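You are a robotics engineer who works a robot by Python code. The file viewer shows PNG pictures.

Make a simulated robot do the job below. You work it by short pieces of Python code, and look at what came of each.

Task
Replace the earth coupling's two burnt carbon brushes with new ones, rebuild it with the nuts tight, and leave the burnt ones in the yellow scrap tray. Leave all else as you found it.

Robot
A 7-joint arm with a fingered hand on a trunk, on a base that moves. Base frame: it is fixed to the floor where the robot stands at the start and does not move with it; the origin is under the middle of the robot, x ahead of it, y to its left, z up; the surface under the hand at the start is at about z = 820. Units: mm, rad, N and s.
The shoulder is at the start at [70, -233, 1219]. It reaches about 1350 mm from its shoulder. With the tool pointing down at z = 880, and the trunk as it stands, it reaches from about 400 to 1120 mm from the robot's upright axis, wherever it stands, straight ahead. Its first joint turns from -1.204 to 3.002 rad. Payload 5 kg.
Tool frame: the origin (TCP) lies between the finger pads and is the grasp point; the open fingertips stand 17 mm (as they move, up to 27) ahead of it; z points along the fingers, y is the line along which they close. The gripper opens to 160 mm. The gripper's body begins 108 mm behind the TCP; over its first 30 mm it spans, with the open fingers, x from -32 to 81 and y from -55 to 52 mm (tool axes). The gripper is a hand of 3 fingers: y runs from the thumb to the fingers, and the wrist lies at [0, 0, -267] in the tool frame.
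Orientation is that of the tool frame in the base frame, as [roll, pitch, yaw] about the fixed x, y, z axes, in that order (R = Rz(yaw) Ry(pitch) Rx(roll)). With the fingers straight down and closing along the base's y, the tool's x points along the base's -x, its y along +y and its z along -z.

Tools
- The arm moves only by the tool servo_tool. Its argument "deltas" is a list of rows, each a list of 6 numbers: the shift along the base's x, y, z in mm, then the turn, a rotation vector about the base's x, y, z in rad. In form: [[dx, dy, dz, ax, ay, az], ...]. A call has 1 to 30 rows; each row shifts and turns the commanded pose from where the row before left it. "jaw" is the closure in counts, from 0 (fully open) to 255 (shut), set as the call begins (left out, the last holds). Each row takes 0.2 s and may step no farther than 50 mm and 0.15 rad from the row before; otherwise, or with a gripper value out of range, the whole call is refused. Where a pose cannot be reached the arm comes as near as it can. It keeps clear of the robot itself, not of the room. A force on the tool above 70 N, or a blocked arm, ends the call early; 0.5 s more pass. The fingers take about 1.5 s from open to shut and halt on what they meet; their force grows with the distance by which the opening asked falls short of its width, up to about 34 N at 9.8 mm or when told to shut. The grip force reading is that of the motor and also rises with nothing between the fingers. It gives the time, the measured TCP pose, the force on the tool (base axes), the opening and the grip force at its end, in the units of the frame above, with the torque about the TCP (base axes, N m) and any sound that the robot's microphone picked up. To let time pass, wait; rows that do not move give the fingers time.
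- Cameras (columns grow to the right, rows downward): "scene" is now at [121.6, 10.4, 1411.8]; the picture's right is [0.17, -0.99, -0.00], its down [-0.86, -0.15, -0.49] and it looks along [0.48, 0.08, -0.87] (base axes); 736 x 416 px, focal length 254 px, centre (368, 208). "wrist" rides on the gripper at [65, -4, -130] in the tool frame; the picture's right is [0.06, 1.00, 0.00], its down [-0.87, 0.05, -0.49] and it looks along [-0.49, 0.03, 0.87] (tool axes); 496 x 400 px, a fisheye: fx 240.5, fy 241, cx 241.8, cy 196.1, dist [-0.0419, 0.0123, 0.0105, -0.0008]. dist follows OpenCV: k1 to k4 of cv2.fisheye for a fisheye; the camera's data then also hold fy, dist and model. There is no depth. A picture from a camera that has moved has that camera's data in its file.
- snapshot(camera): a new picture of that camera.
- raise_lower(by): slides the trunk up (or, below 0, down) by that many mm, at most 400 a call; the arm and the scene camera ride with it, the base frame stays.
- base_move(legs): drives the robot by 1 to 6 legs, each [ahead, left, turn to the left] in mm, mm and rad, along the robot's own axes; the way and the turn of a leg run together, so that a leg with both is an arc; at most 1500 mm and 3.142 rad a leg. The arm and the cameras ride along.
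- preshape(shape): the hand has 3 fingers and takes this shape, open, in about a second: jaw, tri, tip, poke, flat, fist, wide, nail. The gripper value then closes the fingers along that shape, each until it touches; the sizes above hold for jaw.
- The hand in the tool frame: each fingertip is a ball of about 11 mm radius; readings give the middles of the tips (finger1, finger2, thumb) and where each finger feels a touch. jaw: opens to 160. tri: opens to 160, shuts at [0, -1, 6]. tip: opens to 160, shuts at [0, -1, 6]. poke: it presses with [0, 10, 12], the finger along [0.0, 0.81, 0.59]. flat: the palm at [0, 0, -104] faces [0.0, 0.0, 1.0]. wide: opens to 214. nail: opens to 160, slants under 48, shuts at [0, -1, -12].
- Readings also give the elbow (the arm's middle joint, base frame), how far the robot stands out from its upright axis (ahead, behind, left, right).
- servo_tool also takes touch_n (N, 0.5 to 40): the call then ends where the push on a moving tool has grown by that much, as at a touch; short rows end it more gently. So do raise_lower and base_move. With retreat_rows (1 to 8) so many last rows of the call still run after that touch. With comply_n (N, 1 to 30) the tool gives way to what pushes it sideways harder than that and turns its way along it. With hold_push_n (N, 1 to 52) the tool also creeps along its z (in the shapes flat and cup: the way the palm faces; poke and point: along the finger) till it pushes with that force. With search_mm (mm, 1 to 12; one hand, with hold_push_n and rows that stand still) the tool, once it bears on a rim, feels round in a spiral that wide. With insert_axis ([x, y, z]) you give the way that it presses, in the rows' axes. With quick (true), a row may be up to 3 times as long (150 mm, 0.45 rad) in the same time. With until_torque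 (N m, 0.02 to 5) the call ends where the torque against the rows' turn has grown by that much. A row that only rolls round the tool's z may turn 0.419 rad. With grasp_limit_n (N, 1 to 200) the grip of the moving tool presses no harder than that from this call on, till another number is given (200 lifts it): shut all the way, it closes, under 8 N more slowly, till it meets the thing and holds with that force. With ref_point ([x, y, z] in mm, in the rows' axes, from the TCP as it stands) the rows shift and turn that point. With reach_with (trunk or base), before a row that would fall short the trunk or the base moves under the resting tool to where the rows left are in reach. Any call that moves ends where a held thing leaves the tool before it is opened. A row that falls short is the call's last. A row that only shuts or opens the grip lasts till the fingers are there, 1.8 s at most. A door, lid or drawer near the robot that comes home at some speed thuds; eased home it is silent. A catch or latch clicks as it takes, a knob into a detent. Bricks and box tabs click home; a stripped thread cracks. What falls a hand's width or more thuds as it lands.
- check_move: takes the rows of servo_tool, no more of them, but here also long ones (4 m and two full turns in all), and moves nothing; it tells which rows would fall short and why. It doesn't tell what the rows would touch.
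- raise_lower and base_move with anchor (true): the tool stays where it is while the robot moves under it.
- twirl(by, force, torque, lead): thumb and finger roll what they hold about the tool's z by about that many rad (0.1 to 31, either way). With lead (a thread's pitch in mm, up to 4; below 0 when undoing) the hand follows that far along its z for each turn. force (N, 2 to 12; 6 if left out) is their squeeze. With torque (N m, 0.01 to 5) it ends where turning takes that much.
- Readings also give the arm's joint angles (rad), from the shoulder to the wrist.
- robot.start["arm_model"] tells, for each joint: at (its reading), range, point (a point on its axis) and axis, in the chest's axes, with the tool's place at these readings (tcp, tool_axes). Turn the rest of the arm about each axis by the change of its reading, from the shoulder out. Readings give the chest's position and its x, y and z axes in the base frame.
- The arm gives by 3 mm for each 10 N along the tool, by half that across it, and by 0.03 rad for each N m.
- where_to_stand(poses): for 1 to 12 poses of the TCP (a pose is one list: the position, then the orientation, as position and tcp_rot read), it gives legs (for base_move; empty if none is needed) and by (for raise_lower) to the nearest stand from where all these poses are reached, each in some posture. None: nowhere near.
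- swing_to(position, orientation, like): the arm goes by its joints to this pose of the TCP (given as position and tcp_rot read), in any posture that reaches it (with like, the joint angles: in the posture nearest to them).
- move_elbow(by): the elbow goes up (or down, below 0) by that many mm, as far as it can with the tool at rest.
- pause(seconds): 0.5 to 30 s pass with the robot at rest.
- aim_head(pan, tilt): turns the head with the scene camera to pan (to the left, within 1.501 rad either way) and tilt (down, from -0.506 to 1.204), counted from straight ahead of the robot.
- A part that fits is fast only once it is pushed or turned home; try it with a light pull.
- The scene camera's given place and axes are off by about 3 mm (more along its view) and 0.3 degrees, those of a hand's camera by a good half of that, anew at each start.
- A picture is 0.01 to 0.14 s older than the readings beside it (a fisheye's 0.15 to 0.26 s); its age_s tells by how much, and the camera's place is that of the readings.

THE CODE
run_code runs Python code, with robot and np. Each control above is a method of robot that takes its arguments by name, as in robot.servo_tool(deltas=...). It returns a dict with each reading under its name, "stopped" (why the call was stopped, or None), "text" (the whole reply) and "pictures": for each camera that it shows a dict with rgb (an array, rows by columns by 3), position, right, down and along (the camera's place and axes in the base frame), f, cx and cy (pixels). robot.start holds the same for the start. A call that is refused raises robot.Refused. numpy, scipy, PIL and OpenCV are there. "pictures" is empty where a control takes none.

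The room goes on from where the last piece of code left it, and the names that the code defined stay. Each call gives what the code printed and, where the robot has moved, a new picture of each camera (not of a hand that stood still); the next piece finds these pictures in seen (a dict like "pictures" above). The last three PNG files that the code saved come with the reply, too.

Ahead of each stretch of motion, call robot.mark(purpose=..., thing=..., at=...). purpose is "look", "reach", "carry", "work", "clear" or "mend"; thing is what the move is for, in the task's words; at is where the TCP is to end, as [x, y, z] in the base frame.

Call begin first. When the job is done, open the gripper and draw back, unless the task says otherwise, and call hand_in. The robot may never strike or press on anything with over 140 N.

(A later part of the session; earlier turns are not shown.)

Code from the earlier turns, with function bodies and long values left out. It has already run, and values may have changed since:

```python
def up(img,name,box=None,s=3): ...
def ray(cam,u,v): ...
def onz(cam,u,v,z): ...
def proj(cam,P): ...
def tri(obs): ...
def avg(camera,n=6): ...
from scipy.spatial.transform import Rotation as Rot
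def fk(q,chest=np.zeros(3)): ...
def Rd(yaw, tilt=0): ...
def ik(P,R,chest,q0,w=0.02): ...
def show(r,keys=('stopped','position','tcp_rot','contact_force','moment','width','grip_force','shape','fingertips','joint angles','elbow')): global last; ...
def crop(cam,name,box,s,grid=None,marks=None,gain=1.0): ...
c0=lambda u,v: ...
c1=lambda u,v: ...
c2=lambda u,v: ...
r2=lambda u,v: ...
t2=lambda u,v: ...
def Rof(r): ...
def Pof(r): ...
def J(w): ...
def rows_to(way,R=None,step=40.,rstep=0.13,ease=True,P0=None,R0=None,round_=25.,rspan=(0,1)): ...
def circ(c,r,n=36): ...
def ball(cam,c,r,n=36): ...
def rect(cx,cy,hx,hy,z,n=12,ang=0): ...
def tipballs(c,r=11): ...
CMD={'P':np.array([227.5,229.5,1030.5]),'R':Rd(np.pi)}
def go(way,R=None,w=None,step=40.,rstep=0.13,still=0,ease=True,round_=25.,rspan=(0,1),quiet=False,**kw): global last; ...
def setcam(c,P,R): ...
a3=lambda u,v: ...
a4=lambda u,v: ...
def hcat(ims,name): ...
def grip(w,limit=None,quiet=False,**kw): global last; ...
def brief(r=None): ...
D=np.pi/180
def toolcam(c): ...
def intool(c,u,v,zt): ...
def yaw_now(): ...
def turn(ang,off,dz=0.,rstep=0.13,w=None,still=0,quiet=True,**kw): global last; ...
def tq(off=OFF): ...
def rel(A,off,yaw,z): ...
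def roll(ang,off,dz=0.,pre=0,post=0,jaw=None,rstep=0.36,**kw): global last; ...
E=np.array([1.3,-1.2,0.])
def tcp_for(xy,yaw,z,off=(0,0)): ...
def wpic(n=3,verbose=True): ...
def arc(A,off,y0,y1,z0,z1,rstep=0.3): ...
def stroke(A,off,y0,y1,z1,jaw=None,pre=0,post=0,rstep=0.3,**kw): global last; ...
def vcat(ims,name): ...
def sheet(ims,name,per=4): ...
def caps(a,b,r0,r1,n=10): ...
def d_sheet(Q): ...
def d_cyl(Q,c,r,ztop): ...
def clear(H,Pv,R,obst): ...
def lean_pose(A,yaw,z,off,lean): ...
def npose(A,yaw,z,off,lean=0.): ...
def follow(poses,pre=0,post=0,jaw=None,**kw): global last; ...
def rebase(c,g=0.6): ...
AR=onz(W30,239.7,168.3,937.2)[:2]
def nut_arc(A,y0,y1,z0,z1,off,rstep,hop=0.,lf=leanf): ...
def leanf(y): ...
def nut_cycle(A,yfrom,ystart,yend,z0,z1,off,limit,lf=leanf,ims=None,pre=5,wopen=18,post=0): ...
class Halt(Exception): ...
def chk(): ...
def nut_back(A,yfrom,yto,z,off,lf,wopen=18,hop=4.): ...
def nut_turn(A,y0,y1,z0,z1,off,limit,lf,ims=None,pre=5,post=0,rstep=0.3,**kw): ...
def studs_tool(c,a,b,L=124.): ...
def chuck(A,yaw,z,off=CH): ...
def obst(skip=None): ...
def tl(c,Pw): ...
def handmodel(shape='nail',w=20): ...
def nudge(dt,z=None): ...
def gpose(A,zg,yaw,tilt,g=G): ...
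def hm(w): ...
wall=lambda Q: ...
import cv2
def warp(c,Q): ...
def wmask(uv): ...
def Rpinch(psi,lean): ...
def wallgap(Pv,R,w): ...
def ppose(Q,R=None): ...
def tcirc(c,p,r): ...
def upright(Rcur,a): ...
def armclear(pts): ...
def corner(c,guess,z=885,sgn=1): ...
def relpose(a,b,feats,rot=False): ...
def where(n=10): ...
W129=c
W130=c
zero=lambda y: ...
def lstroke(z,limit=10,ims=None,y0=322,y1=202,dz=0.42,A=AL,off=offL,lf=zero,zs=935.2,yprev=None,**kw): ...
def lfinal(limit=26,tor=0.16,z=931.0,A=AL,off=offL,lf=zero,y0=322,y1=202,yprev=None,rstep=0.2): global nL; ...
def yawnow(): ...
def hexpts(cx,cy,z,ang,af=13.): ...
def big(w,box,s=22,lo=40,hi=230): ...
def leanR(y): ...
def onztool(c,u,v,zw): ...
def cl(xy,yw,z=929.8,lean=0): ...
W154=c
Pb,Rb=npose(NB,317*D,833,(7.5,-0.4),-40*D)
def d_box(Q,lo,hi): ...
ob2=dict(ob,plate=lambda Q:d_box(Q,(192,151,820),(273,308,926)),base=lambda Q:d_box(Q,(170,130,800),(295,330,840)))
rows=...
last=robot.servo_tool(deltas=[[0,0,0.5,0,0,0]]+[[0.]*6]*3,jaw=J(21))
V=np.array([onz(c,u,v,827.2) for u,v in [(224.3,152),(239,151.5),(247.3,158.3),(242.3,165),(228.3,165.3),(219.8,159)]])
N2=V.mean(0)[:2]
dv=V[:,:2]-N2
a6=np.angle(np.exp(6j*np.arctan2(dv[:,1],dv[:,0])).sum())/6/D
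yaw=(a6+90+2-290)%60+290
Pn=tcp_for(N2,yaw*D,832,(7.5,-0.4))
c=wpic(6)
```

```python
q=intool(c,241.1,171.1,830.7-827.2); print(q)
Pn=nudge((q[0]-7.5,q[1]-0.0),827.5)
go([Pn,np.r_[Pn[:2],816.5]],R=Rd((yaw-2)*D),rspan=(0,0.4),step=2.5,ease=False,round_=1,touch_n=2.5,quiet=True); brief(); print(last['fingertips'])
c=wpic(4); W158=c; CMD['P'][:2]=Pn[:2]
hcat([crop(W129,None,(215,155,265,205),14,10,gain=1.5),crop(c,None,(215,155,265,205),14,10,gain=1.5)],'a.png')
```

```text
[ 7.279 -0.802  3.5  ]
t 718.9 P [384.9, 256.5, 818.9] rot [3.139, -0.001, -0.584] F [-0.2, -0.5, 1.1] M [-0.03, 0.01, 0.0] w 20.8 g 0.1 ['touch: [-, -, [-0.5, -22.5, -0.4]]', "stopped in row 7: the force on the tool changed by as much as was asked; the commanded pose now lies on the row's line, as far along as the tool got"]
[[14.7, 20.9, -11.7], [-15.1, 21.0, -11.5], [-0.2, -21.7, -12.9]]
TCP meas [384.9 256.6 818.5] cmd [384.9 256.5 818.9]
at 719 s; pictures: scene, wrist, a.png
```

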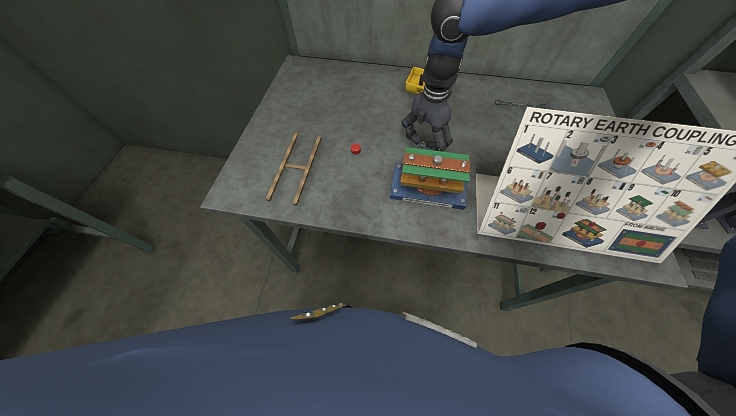

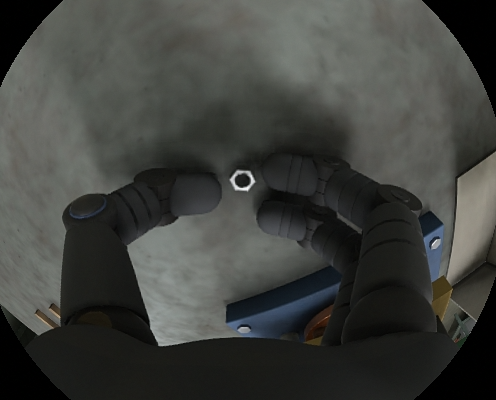

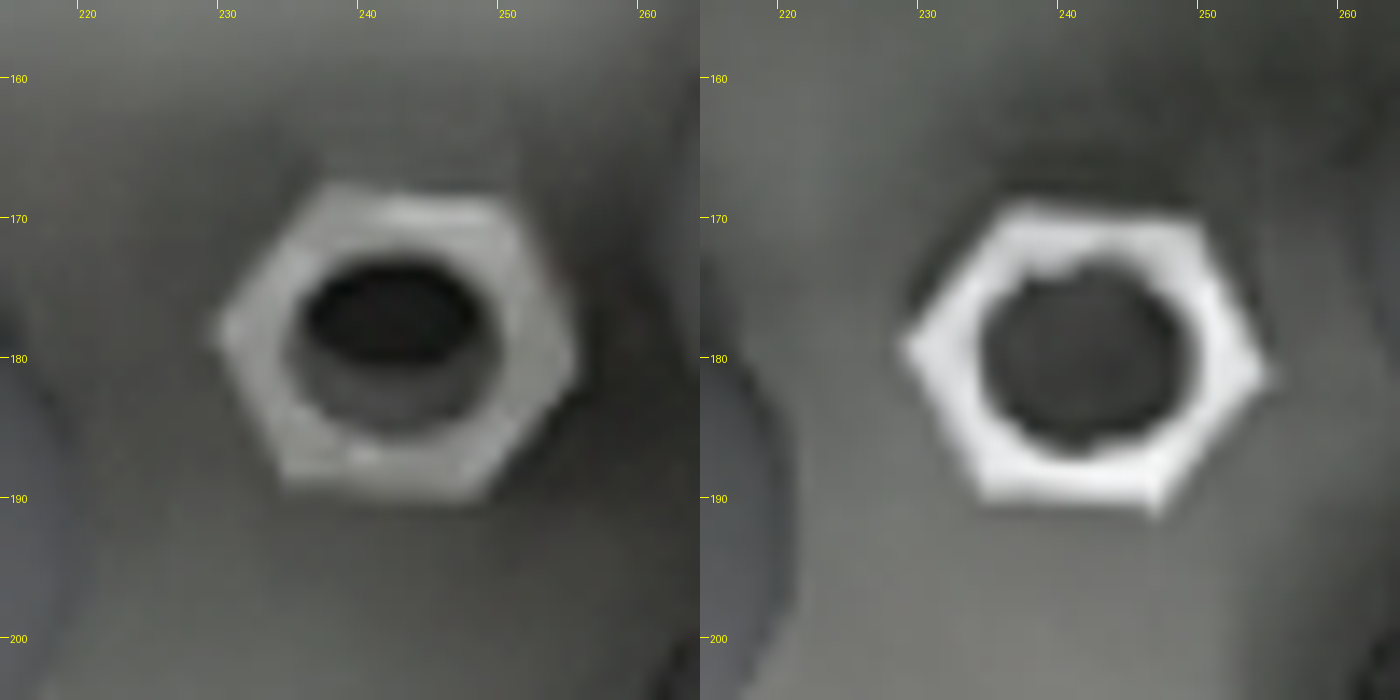

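```python
Pn=nudge((-0.7,0.2),CMD['P'][2]+0.3)
follow([(Pn,CMD['R'].copy())],post=1); c=wpic(4); W159=c
g=cv2.cvtColor(c['rgb'],cv2.COLOR_RGB2GRAY)[162:198,226:258].astype(float); m=(g>0.5*(np.percentile(g,95)+np.median(g))).astype(np.uint8)
hull=cv2.convexHull(cv2.findNonZero(m)); M=cv2.moments(hull); uv=(226+M['m10']/M['m00'],162+M['m01']/M['m00']); print(uv); brief()
if 177.6<uv[1]<180.0 and 240<uv[0]<244:
    last=robot.servo_tool(deltas=[[0.]*6]*8,jaw=255,grasp_limit_n=6); brief(); chk(); print(last['fingertips'])
    c=wpic(4); W160=c
hcat([crop(W159,None,(215,155,265,205),12,10,gain=1.5),crop(c,None,(215,155,265,205),12,10,gain=1.5),crop(W130,None,(215,155,265,205),12,10,gain=1.5)],'a.png')
```

```text
TCP meas [383.2 256.7 819.3] cmd [383.4 256.9 819.2]
(241.51753155680225, 179.57643758765778)
t 719.3 P [383.5, 257.6, 819.3] rot [3.139, -0.001, -0.584] F [0.3, 0.9, -0.7] M [0.02, 0.02, -0.03] w 20.8 g 0.1 []
t 721.7 P [383.7, 257.7, 819.6] rot [3.139, -0.001, -0.584] F [0.3, -0.9, 1.4] M [-0.04, 0.0, 0.01] w 2.9 g 5.9 ['mean force: [0.12, 0.25, 0.63]', 'touch: [[9.1, 6.4, -1.7], -, [7.4, -6.5, -2.0]]']
[[14.1, 12.8, -11.5], [-15.5, 8.2, -12.6], [0.5, -14.8, -12.6]]
TCP meas [383.4 256.8 819.7] cmd [383.4 256.9 819.2]
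at 722 s; pictures: scene, wrist, a.png
```

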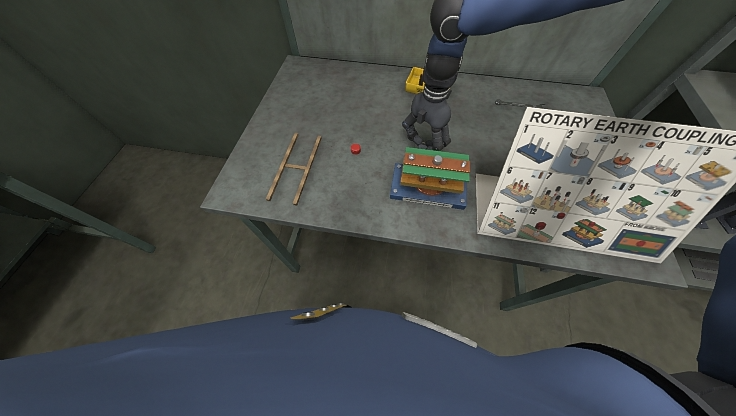

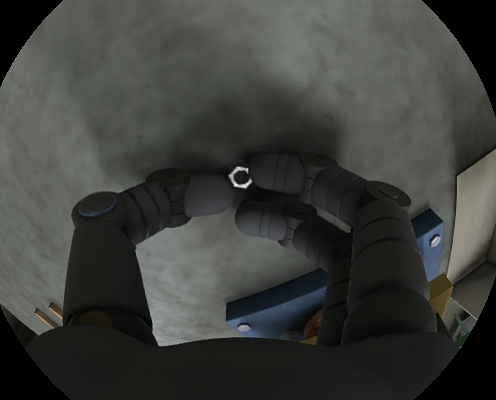

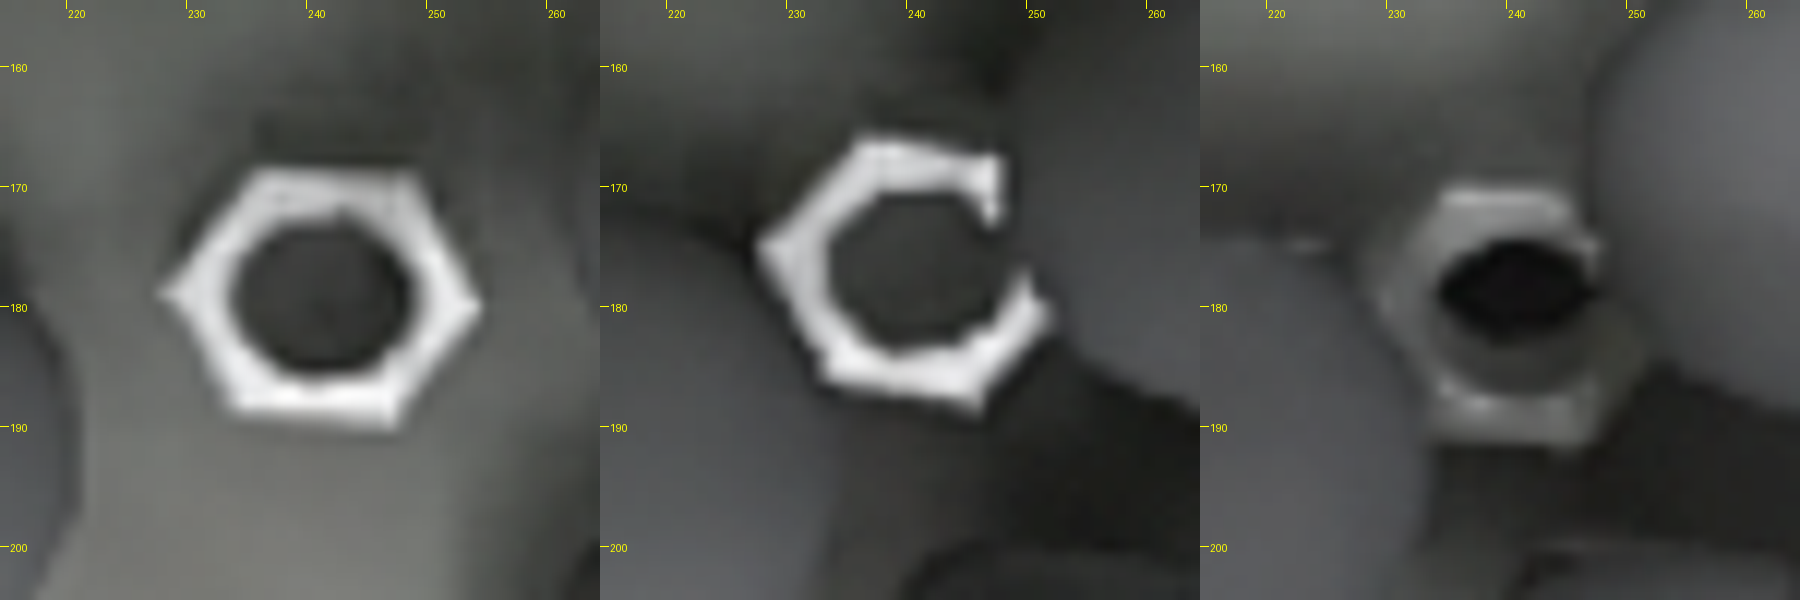

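```python
Pg,Rg=npose(AR,317*D,936,(7.8,-1.0),leanR(317*D))
robot.mark(purpose='carry',thing='right nut',at=[float(x) for x in Pg])
last=robot.servo_tool(deltas=[[0,0,2,0,0,0],[0,0,5,0,0,0],[0,0,7,0,0,0]]); CMD['P'][2]+=14; brief(); chk()
ims=[crop(W160,None,(220,157,262,200),10,10,gain=1.5)]
for k in range(3):
    c=wpic(3,False); ims.append(crop(c,None,(220,157,262,200),10,10,gain=1.5))
W161=c; hcat(ims,'a.png')
```

```text
t 722.6 P [382.4, 256.3, 832.4] rot [3.139, -0.002, -0.584] F [-0.2, 0.3, -0.6] M [0.03, 0.01, -0.02] w 2.8 g 5.9 ['touch: [[8.8, 6.5, -2.5], -, [7.7, -6.6, -2.5]]']
at 723 s; pictures: scene, wrist, a.png
```

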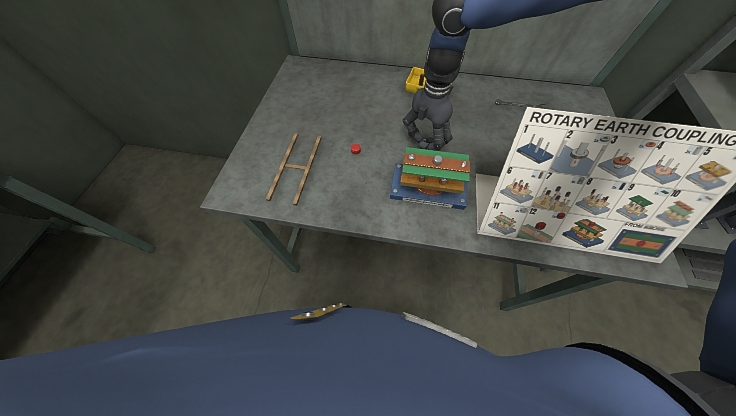

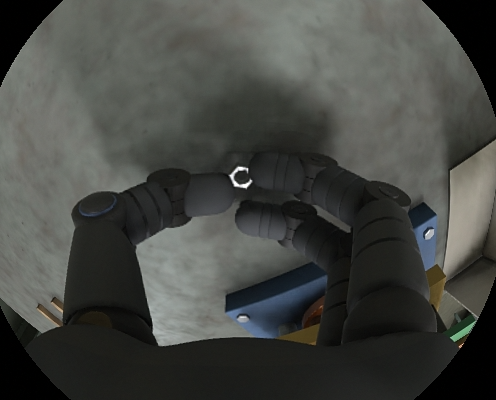

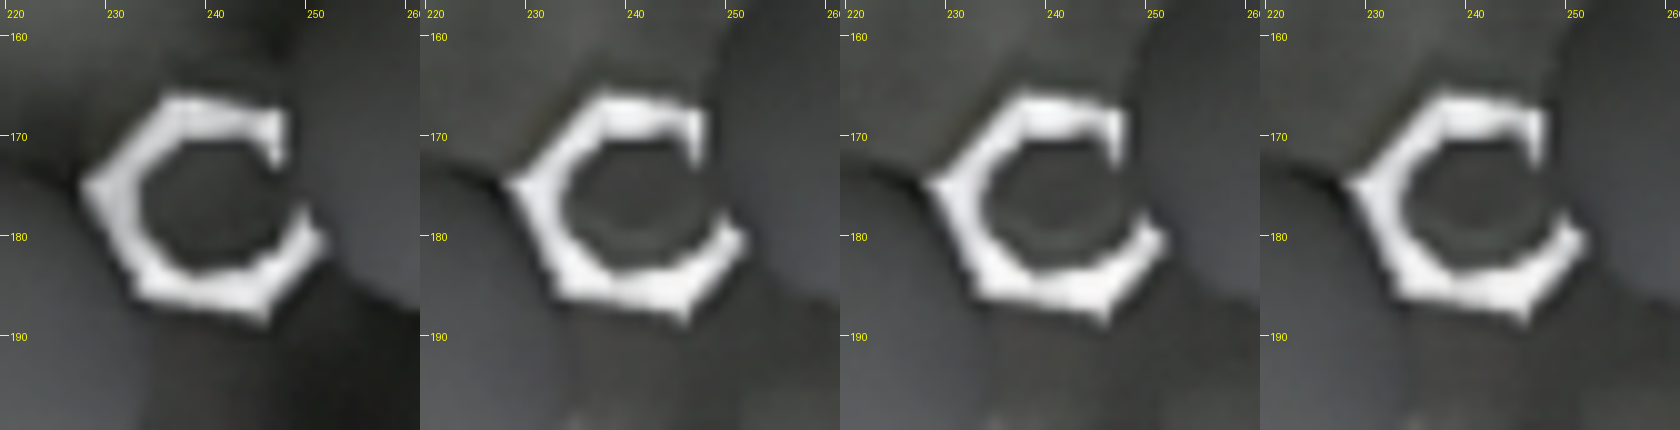

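```python
print(intool(c,240.5,177,-7.6))
offN=(8.3,-1.0)
Pt,Rt=npose(AR,317*D,962,offN,leanR(317*D))
way=[[380,255,880],[318,222,974],Pt+[20,10,10],Pt]
rows=rows_to(way,Rt,38,0.13,True,P0=CMD['P'],R0=CMD['R'],round_=40,rspan=(0,0.8))
P,R=CMD['P'].copy(),CMD['R'].copy(); H=handmodel('nail',4); worst=1e9
for d in rows:
    P=P+d[:3]; R=Rot.from_rotvec(d[3:]).as_matrix()@R; o=clear(H,P-R@E,R,ob2); m=min(o.items(),key=lambda kv:kv[1][0]); worst=min(worst,m[1][0]); print(P.round(0),m)
if worst>12:
    go(way,R=Rt,step=38,round_=40,rspan=(0,0.8),quiet=True); brief(); chk()
    c=wpic(6); W162=c
    big(c,(225,150,260,195),24,20,150).save('a.png')
```

```text
[ 8.463 -1.184 -7.6  ]
[382. 256. 848.] ('plate', (47.4, 'f2'))
[378. 254. 877.] ('plate', (42.2, 'f2'))
[361. 245. 908.] ('plate', (37.5, 'f2'))
[343. 235. 937.] ('plate', (35.3, 'f2'))
[320. 223. 962.] ('plate', (43.5, 'f2'))
[291. 207. 973.] ('shaft', (39.1, 'f2'))
[259. 189. 972.] ('sheet', (26.7, 'f1'))
[236. 177. 966.] ('sheet', (20.4, 'f1'))
[228. 172. 962.] ('sheet', (19.3, 'f1'))
t 724.9 P [228.2, 175.4, 958.5] rot [3.139, -0.058, -0.747] F [0.4, -0.3, -0.6] M [-0.04, -0.03, 0.0] w 2.9 g 6.2 ['touch: [[9.3, 5.7, -2.3], -, [7.1, -7.7, -1.9]]']
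TCP meas [228.2 174.3 958.3] cmd [227.7 172.4 961.6]
at 725 s; pictures: scene, wrist, a.png
```

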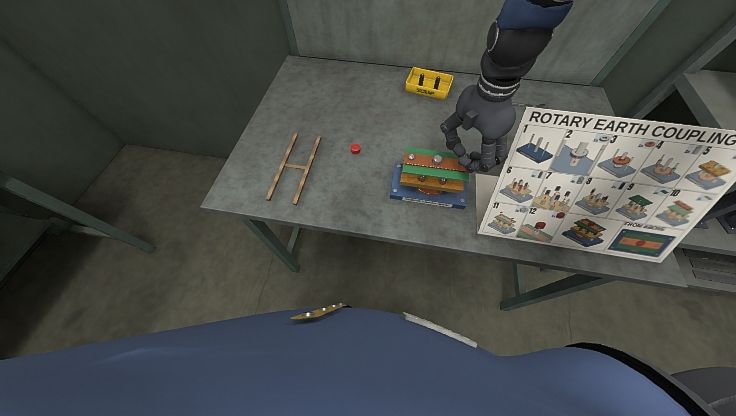

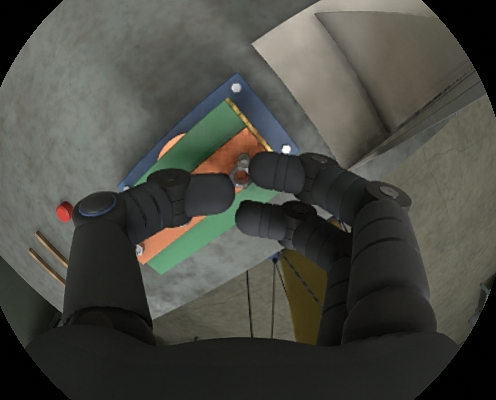

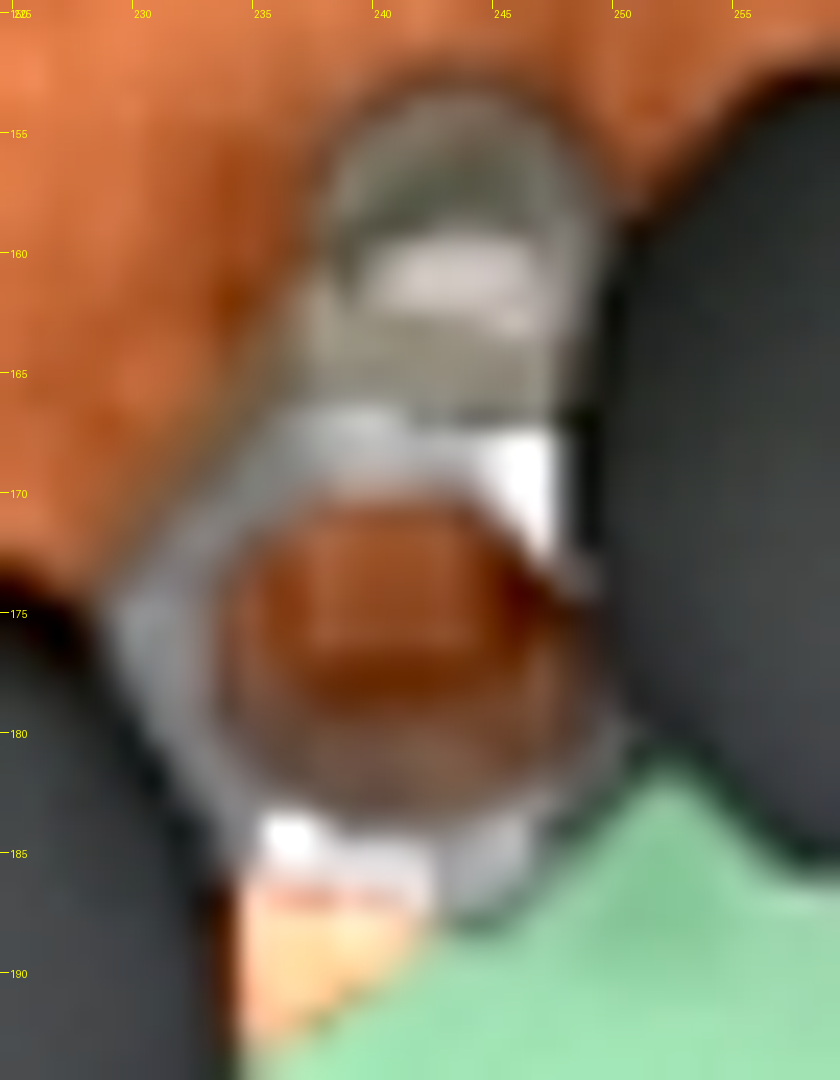

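```python
nb=intool(c,240.8,172.9,-1.1); nbw=c['P']+c['R']@nb; st=onz(c,243.5,163.4,944); print(nb,nbw,st,st-nbw)
d=(st-nbw)[:2]
# the arm stands 2 mm left of and 3 mm below its aim; part of that lag is given back on the next move
Pn=CMD['P']+np.r_[d+0.5*(c['Pm']-CMD['P'])[:2],0]; Pn[2]=947.6
go([Pn],step=5,quiet=True); brief(); chk()
c=wpic(8); W163=c
print(relpose(W162,c,[(236,88,835,7),(228,103,921,7),(162,270,926,7),(64,212,830,10)]))
big(c,(225,150,260,195),24,20,150).save('a.png')
```

```text
[ 8.111 -1.018 -1.1  ] [233.066 169.615 959.748] [232.438 167.835 944.   ] [ -0.629  -1.779 -15.748]
t 725.9 P [226.4, 170.9, 947.1] rot [3.138, -0.054, -0.746] F [0.1, 0.7, 0.1] M [-0.01, -0.02, 0.01] w 2.9 g 6.1 ['touch: [[9.4, 6.9, -1.1], -, [6.7, -6.5, -2.9]]']
TCP meas [226.9 169.9 946.8] cmd [227.3 171.6 947.6]
(array([ -1.538,  -2.173, -11.158]), np.float64(0.24652841447884555))
at 726 s; pictures: scene, wrist, a.png
```

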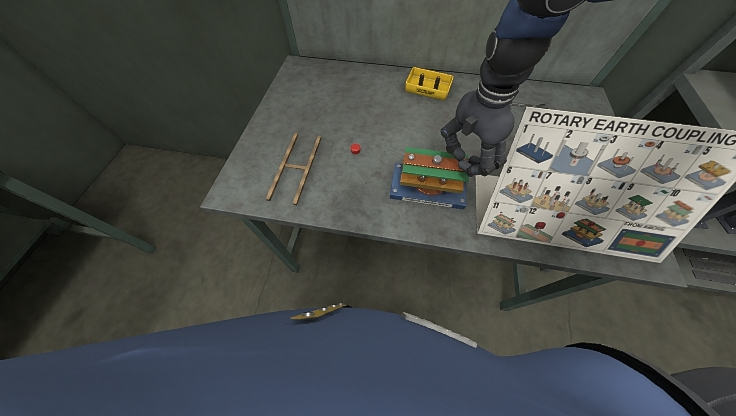

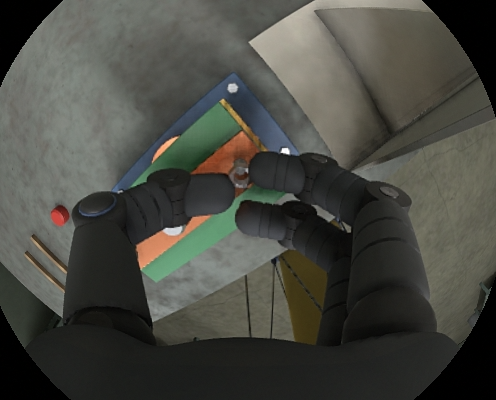

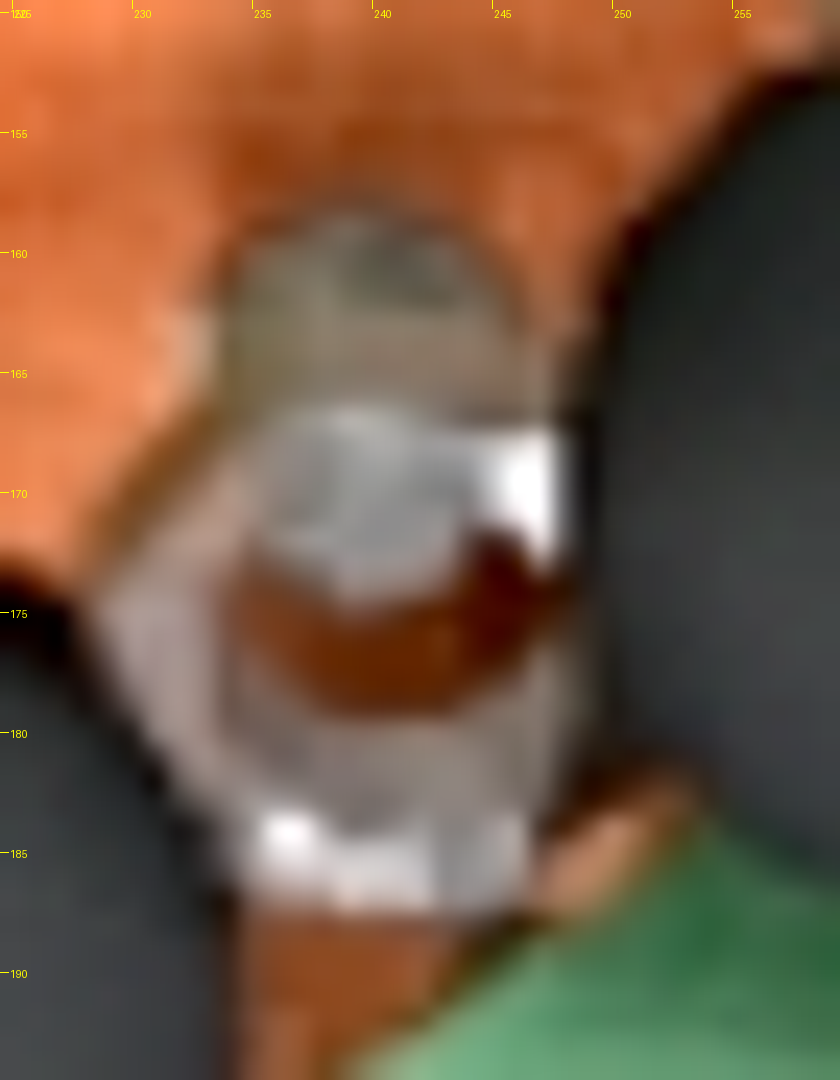

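```python
nb=intool(c,240.7,172.9,-1.1); nbw=c['P']+c['R']@nb; st=onz(c,239.3,170.4,944); print(nb,nbw,st,st-nbw)
d=(st-nbw)[:2]
Pn=CMD['P']+np.r_[d+[0.2,-0.3],-2.4]
go([Pn],step=1.5,ease=False,quiet=True); brief(); chk()
c=wpic(8); W164=c
feats=[(232,88,835,7),(224,103,921,7),(162,278,926,7),(59,215,830,10),(173,231,946.5,5)]
print(relpose(W163,c,feats))
big(c,(225,150,260,195),24,20,150).save('a.png')
```

```text
[ 8.108 -1.076 -1.1  ] [231.802 165.281 948.231] [232.33  165.921 944.   ] [ 0.529  0.64  -4.231]
t 726.5 P [228.0, 171.6, 944.4] rot [3.138, -0.054, -0.746] F [0.8, -0.2, 0.2] M [-0.02, 0.02, -0.01] w 2.9 g 6.1 ['touch: [[8.2, 5.7, -1.5], -, [6.3, -7.1, -2.6]]']
TCP meas [227.6 170.9 944.3] cmd [228.  171.9 945.2]
(array([ 0.443,  0.549, -1.941]), np.float64(0.2799670162754538))
at 727 s; pictures: scene, wrist, a.png
```

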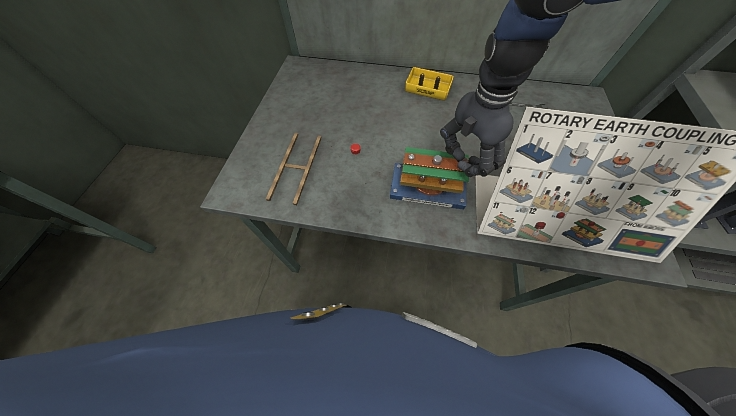

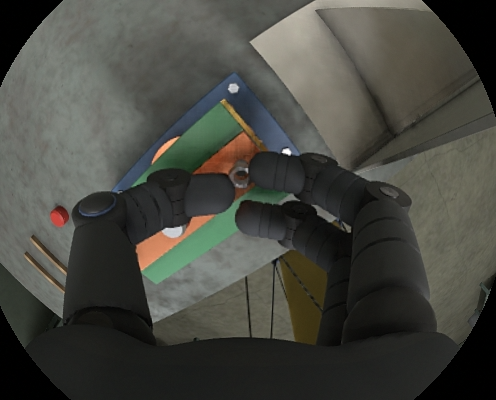

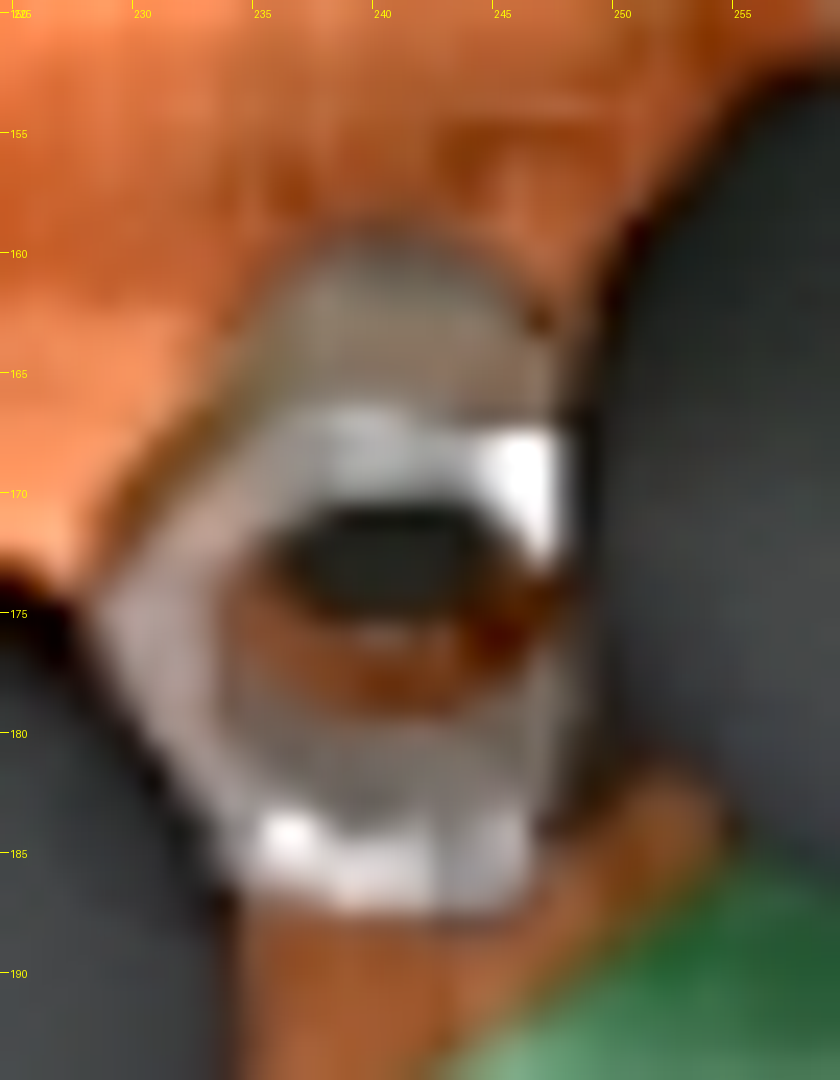

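```python
Pn=nudge((0.4,0.0),CMD['P'][2]-2.5)
go([Pn],step=1.3,ease=False,touch_n=2.5,quiet=True); brief(); CMD['P'][:2]=Pn[:2]
c=wpic(8); W165=c
print(relpose(W164,c,feats))
big(c,(225,150,260,195),24,20,150).save('a.png')
```

```text
t 727.2 P [227.7, 172.0, 942.2] rot [3.138, -0.054, -0.746] F [-0.6, -0.3, 0.9] M [0.01, -0.04, 0.01] w 3.2 g 5.8 ['touch: [[8.2, 7.1, -1.3], -, [6.9, -7.2, -2.1]]']
TCP meas [228.3 171.7 942.5] cmd [228.3 171.7 942.7]
(array([ 1.399, -0.479, -1.629]), np.float64(0.4606001088667952))
at 727 s; pictures: scene, wrist, a.png
```

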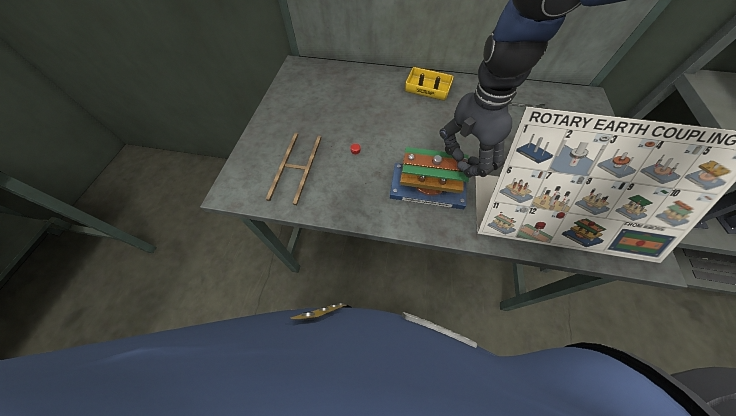

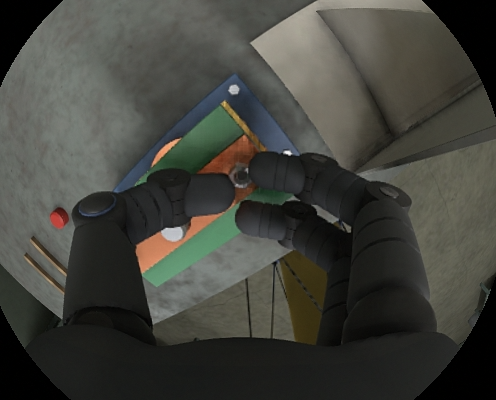

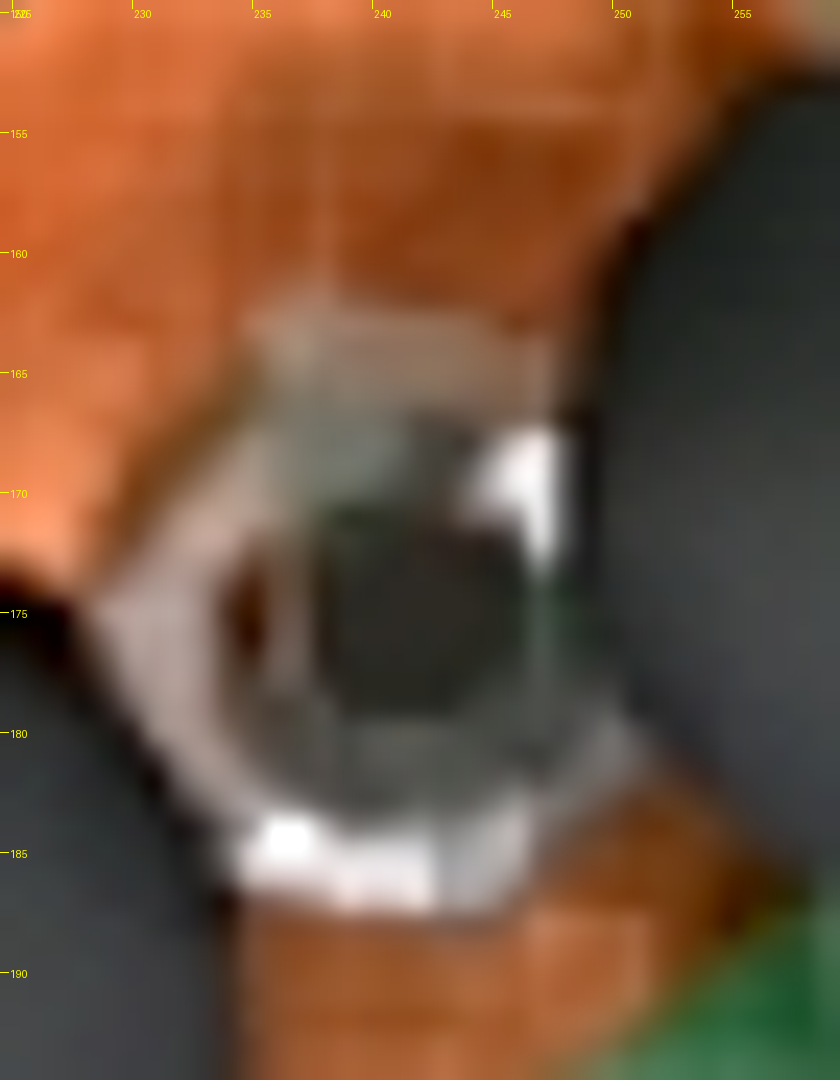

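```python
def tipview(c,name='a.png'): big(c,(225,155,260,192),24,20,150).save(name)
Pn=nudge((-0.6,0.35))
follow([(Pn,CMD['R'].copy())],post=1); brief(); chk()
c=wpic(8); W166=c
print(relpose(W165,c,[(234,90,835,7),(224,103,921,7),(59,218,830,10),(173,234,946.5,5)]))
tipview(c)
```

```text
t 727.7 P [227.6, 172.0, 942.2] rot [3.138, -0.054, -0.746] F [-1.0, 0.6, 0.8] M [0.04, -0.01, 0.0] w 3.2 g 5.8 ['touch: [[9.0, 5.6, -1.8], -, [6.8, -6.0, -2.4]]']
TCP meas [228.2 171.7 942.5] cmd [227.7 171.8 942.7]
(array([-0.644,  0.614, -1.027]), np.float64(0.11358459023485246))
at 728 s; pictures: scene, wrist, a.png
```

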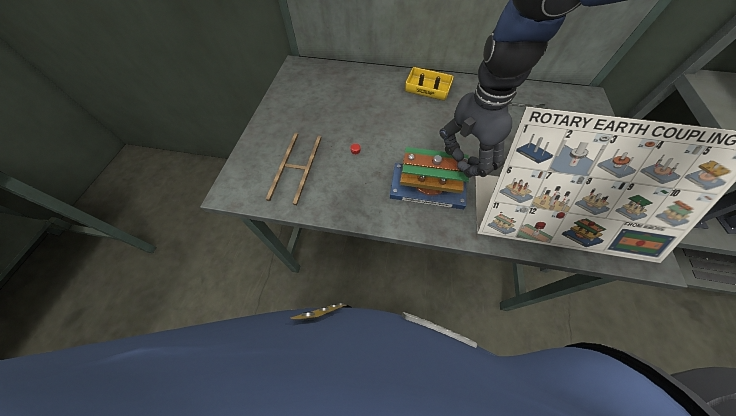

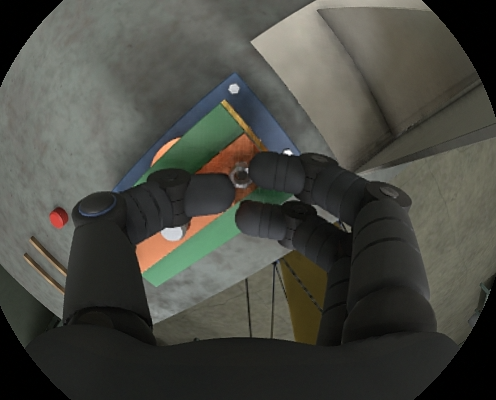

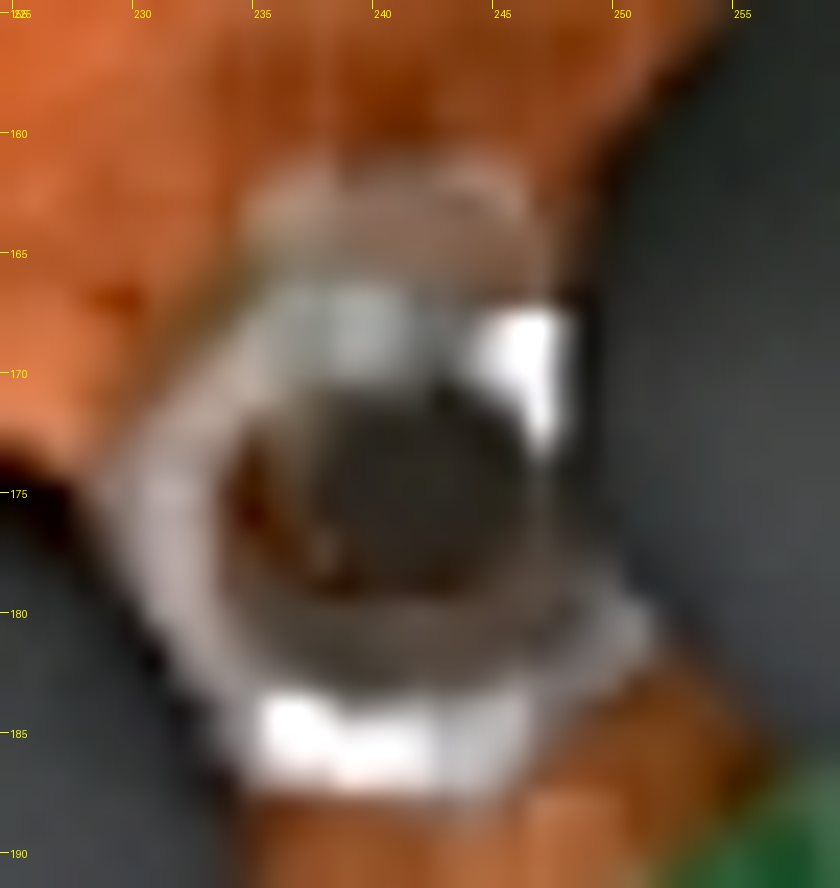

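```python
Pn=nudge((0.0,0.4),CMD['P'][2]-3.0)
go([Pn],step=1.0,ease=False,touch_n=2.5,quiet=True); brief(); CMD['P'][:2]=Pn[:2]
c=wpic(6); W167=c
print(relpose(W166,c,[(234,90,835,7),(224,103,921,7),(59,218,830,10),(173,234,946.5,5)]))
tipview(c)
```

```text
t 729.3 P [226.0, 172.5, 940.0] rot [3.138, -0.054, -0.746] F [3.0, 0.0, -0.1] M [0.01, 0.01, 0.0] w 3.2 g 5.9 ['touch: [[9.3, 6.8, -1.2], -, [7.0, -6.8, -1.9]]', "stopped in row 4: the force on the tool changed by as much as was asked; the commanded pose now lies on the row's line, as far along as the tool got"]
TCP meas [225.7 171.9 939.1] cmd [227.4 171.5 940. ]
(array([-1.584,  0.16 , -2.149]), np.float64(0.13426682974181325))
at 729 s; pictures: scene, wrist, a.png
```

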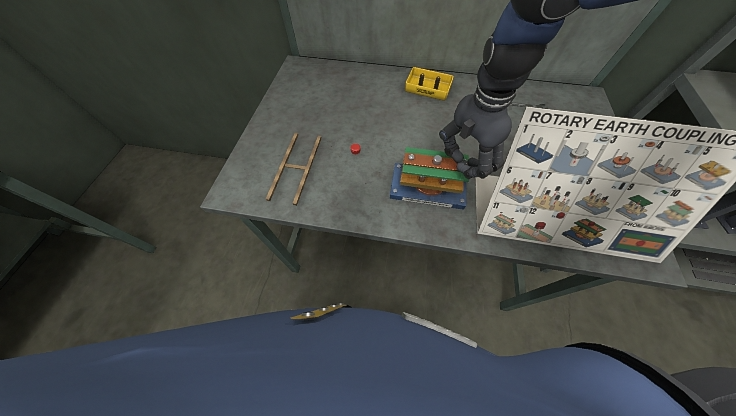

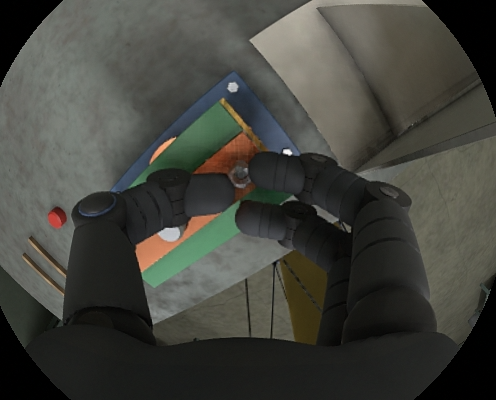

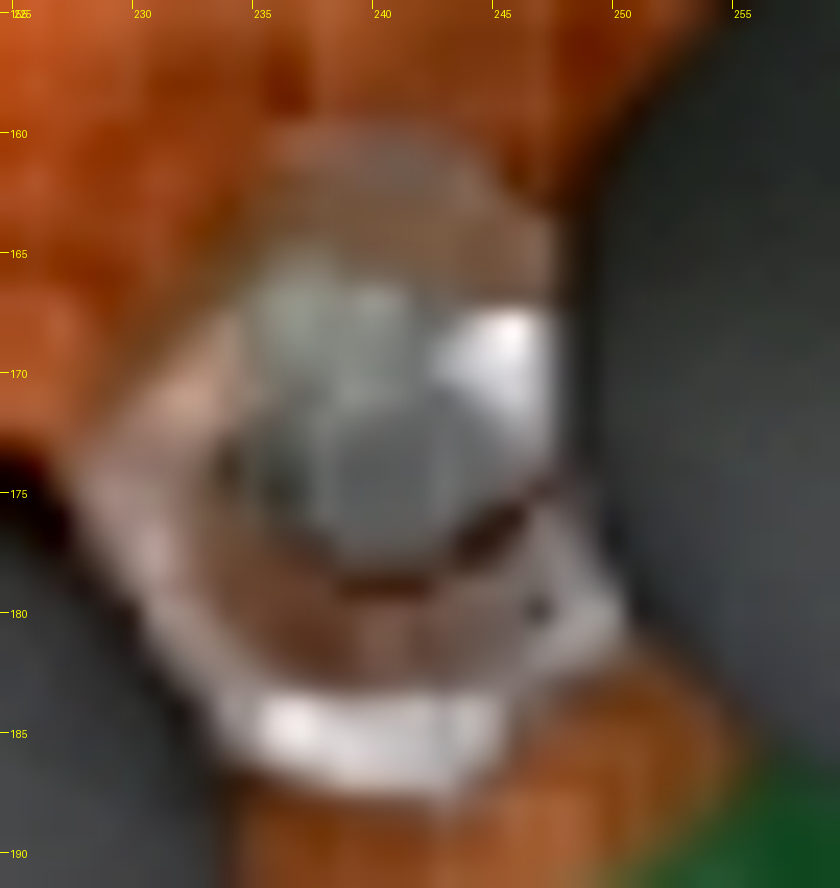

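```python
Pn=CMD['P']+[0.8,-0.1,-1.0]
go([Pn,np.r_[Pn[:2],934.5]],step=1.2,ease=False,round_=0.3,touch_n=3.5,quiet=True); brief(); CMD['P'][:2]=Pn[:2]
c=wpic(6); W168=c
print(relpose(W166,c,[(234,90,835,7),(224,103,921,7),(59,218,830,10),(173,234,946.5,5)]))
tipview(c)
```

```text
t 730.8 P [228.3, 171.2, 936.3] rot [3.138, -0.054, -0.746] F [0.5, 1.4, 1.6] M [-0.02, -0.03, 0.01] w 3.2 g 6.5 ['touch: [[8.7, 5.5, -3.0], -, [6.5, -6.9, -2.8]]', "stopped in row 5: the force on the tool changed by as much as was asked; the commanded pose now lies on the row's line, as far along as the tool got"]
TCP meas [228.  170.8 936.2] cmd [228.2 171.4 936.3]
(array([-0.419, -0.417, -5.625]), np.float64(0.14889955120932719))
at 731 s; pictures: scene, wrist, a.png
```

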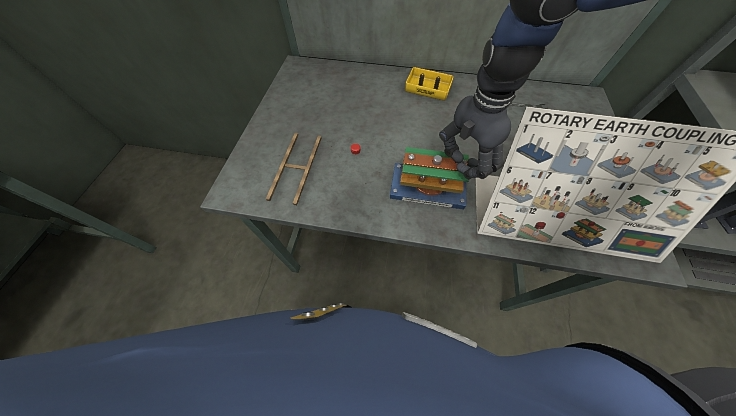

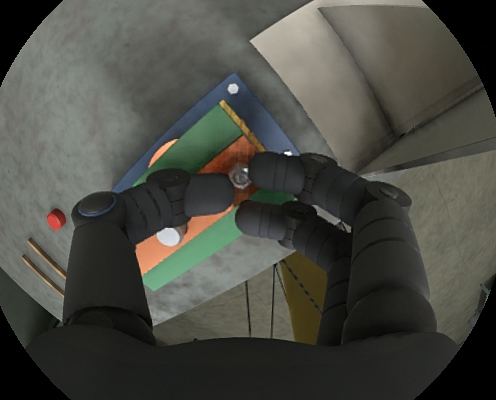

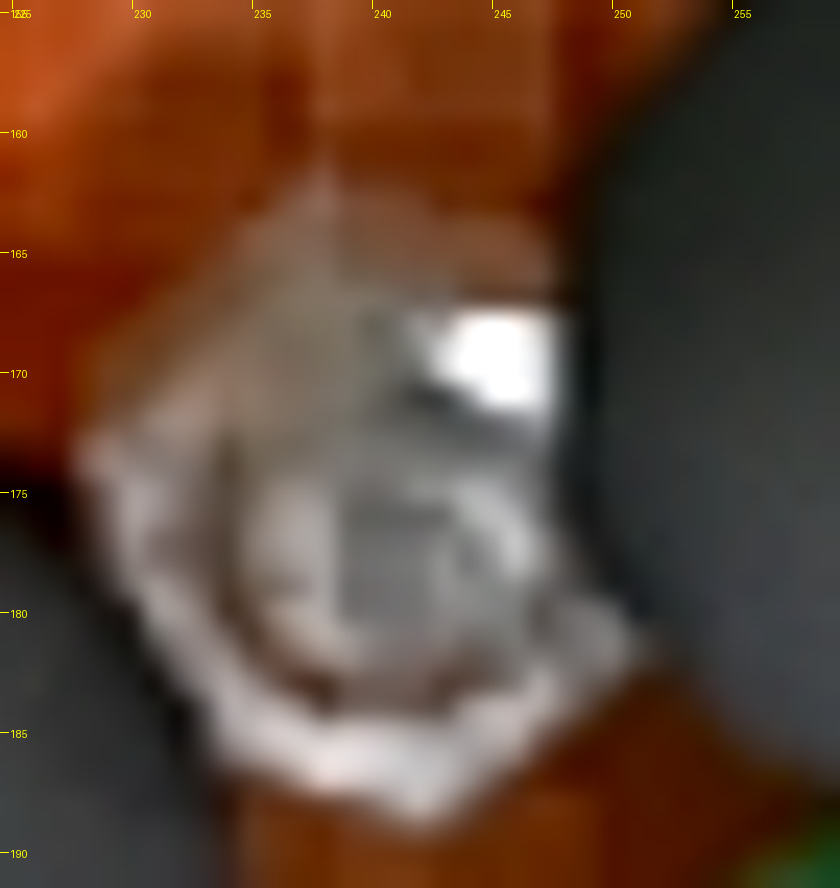

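```python
robot.mark(purpose='work',thing='right nut',at=[float(x) for x in npose(AR,233*D,931,(7.5,-0.5))[0]])
AR2=np.array([232.4,167.3])
follow(nut_arc(AR2,317*D,233*D,936.5,935.5,(8.3,-1.0),0.185,lf=leanR),grasp_limit_n=9); brief(); chk()
c=wpic(6); W169=c
tipview(c)
```

```text
t 732.8 P [236.8, 173.6, 936.5] rot [-3.14, -0.003, -2.217] F [0.4, -0.3, 0.6] M [-0.03, 0.02, 0.0] w 1.4 g 9.2 ['touch: [[9.4, 6.4, -2.2], -, [6.9, -6.3, -2.2]]']
TCP meas [236.4 173.  936.5] cmd [236.8 172.8 935.5]
at 733 s; pictures: scene, wrist, a.png
```

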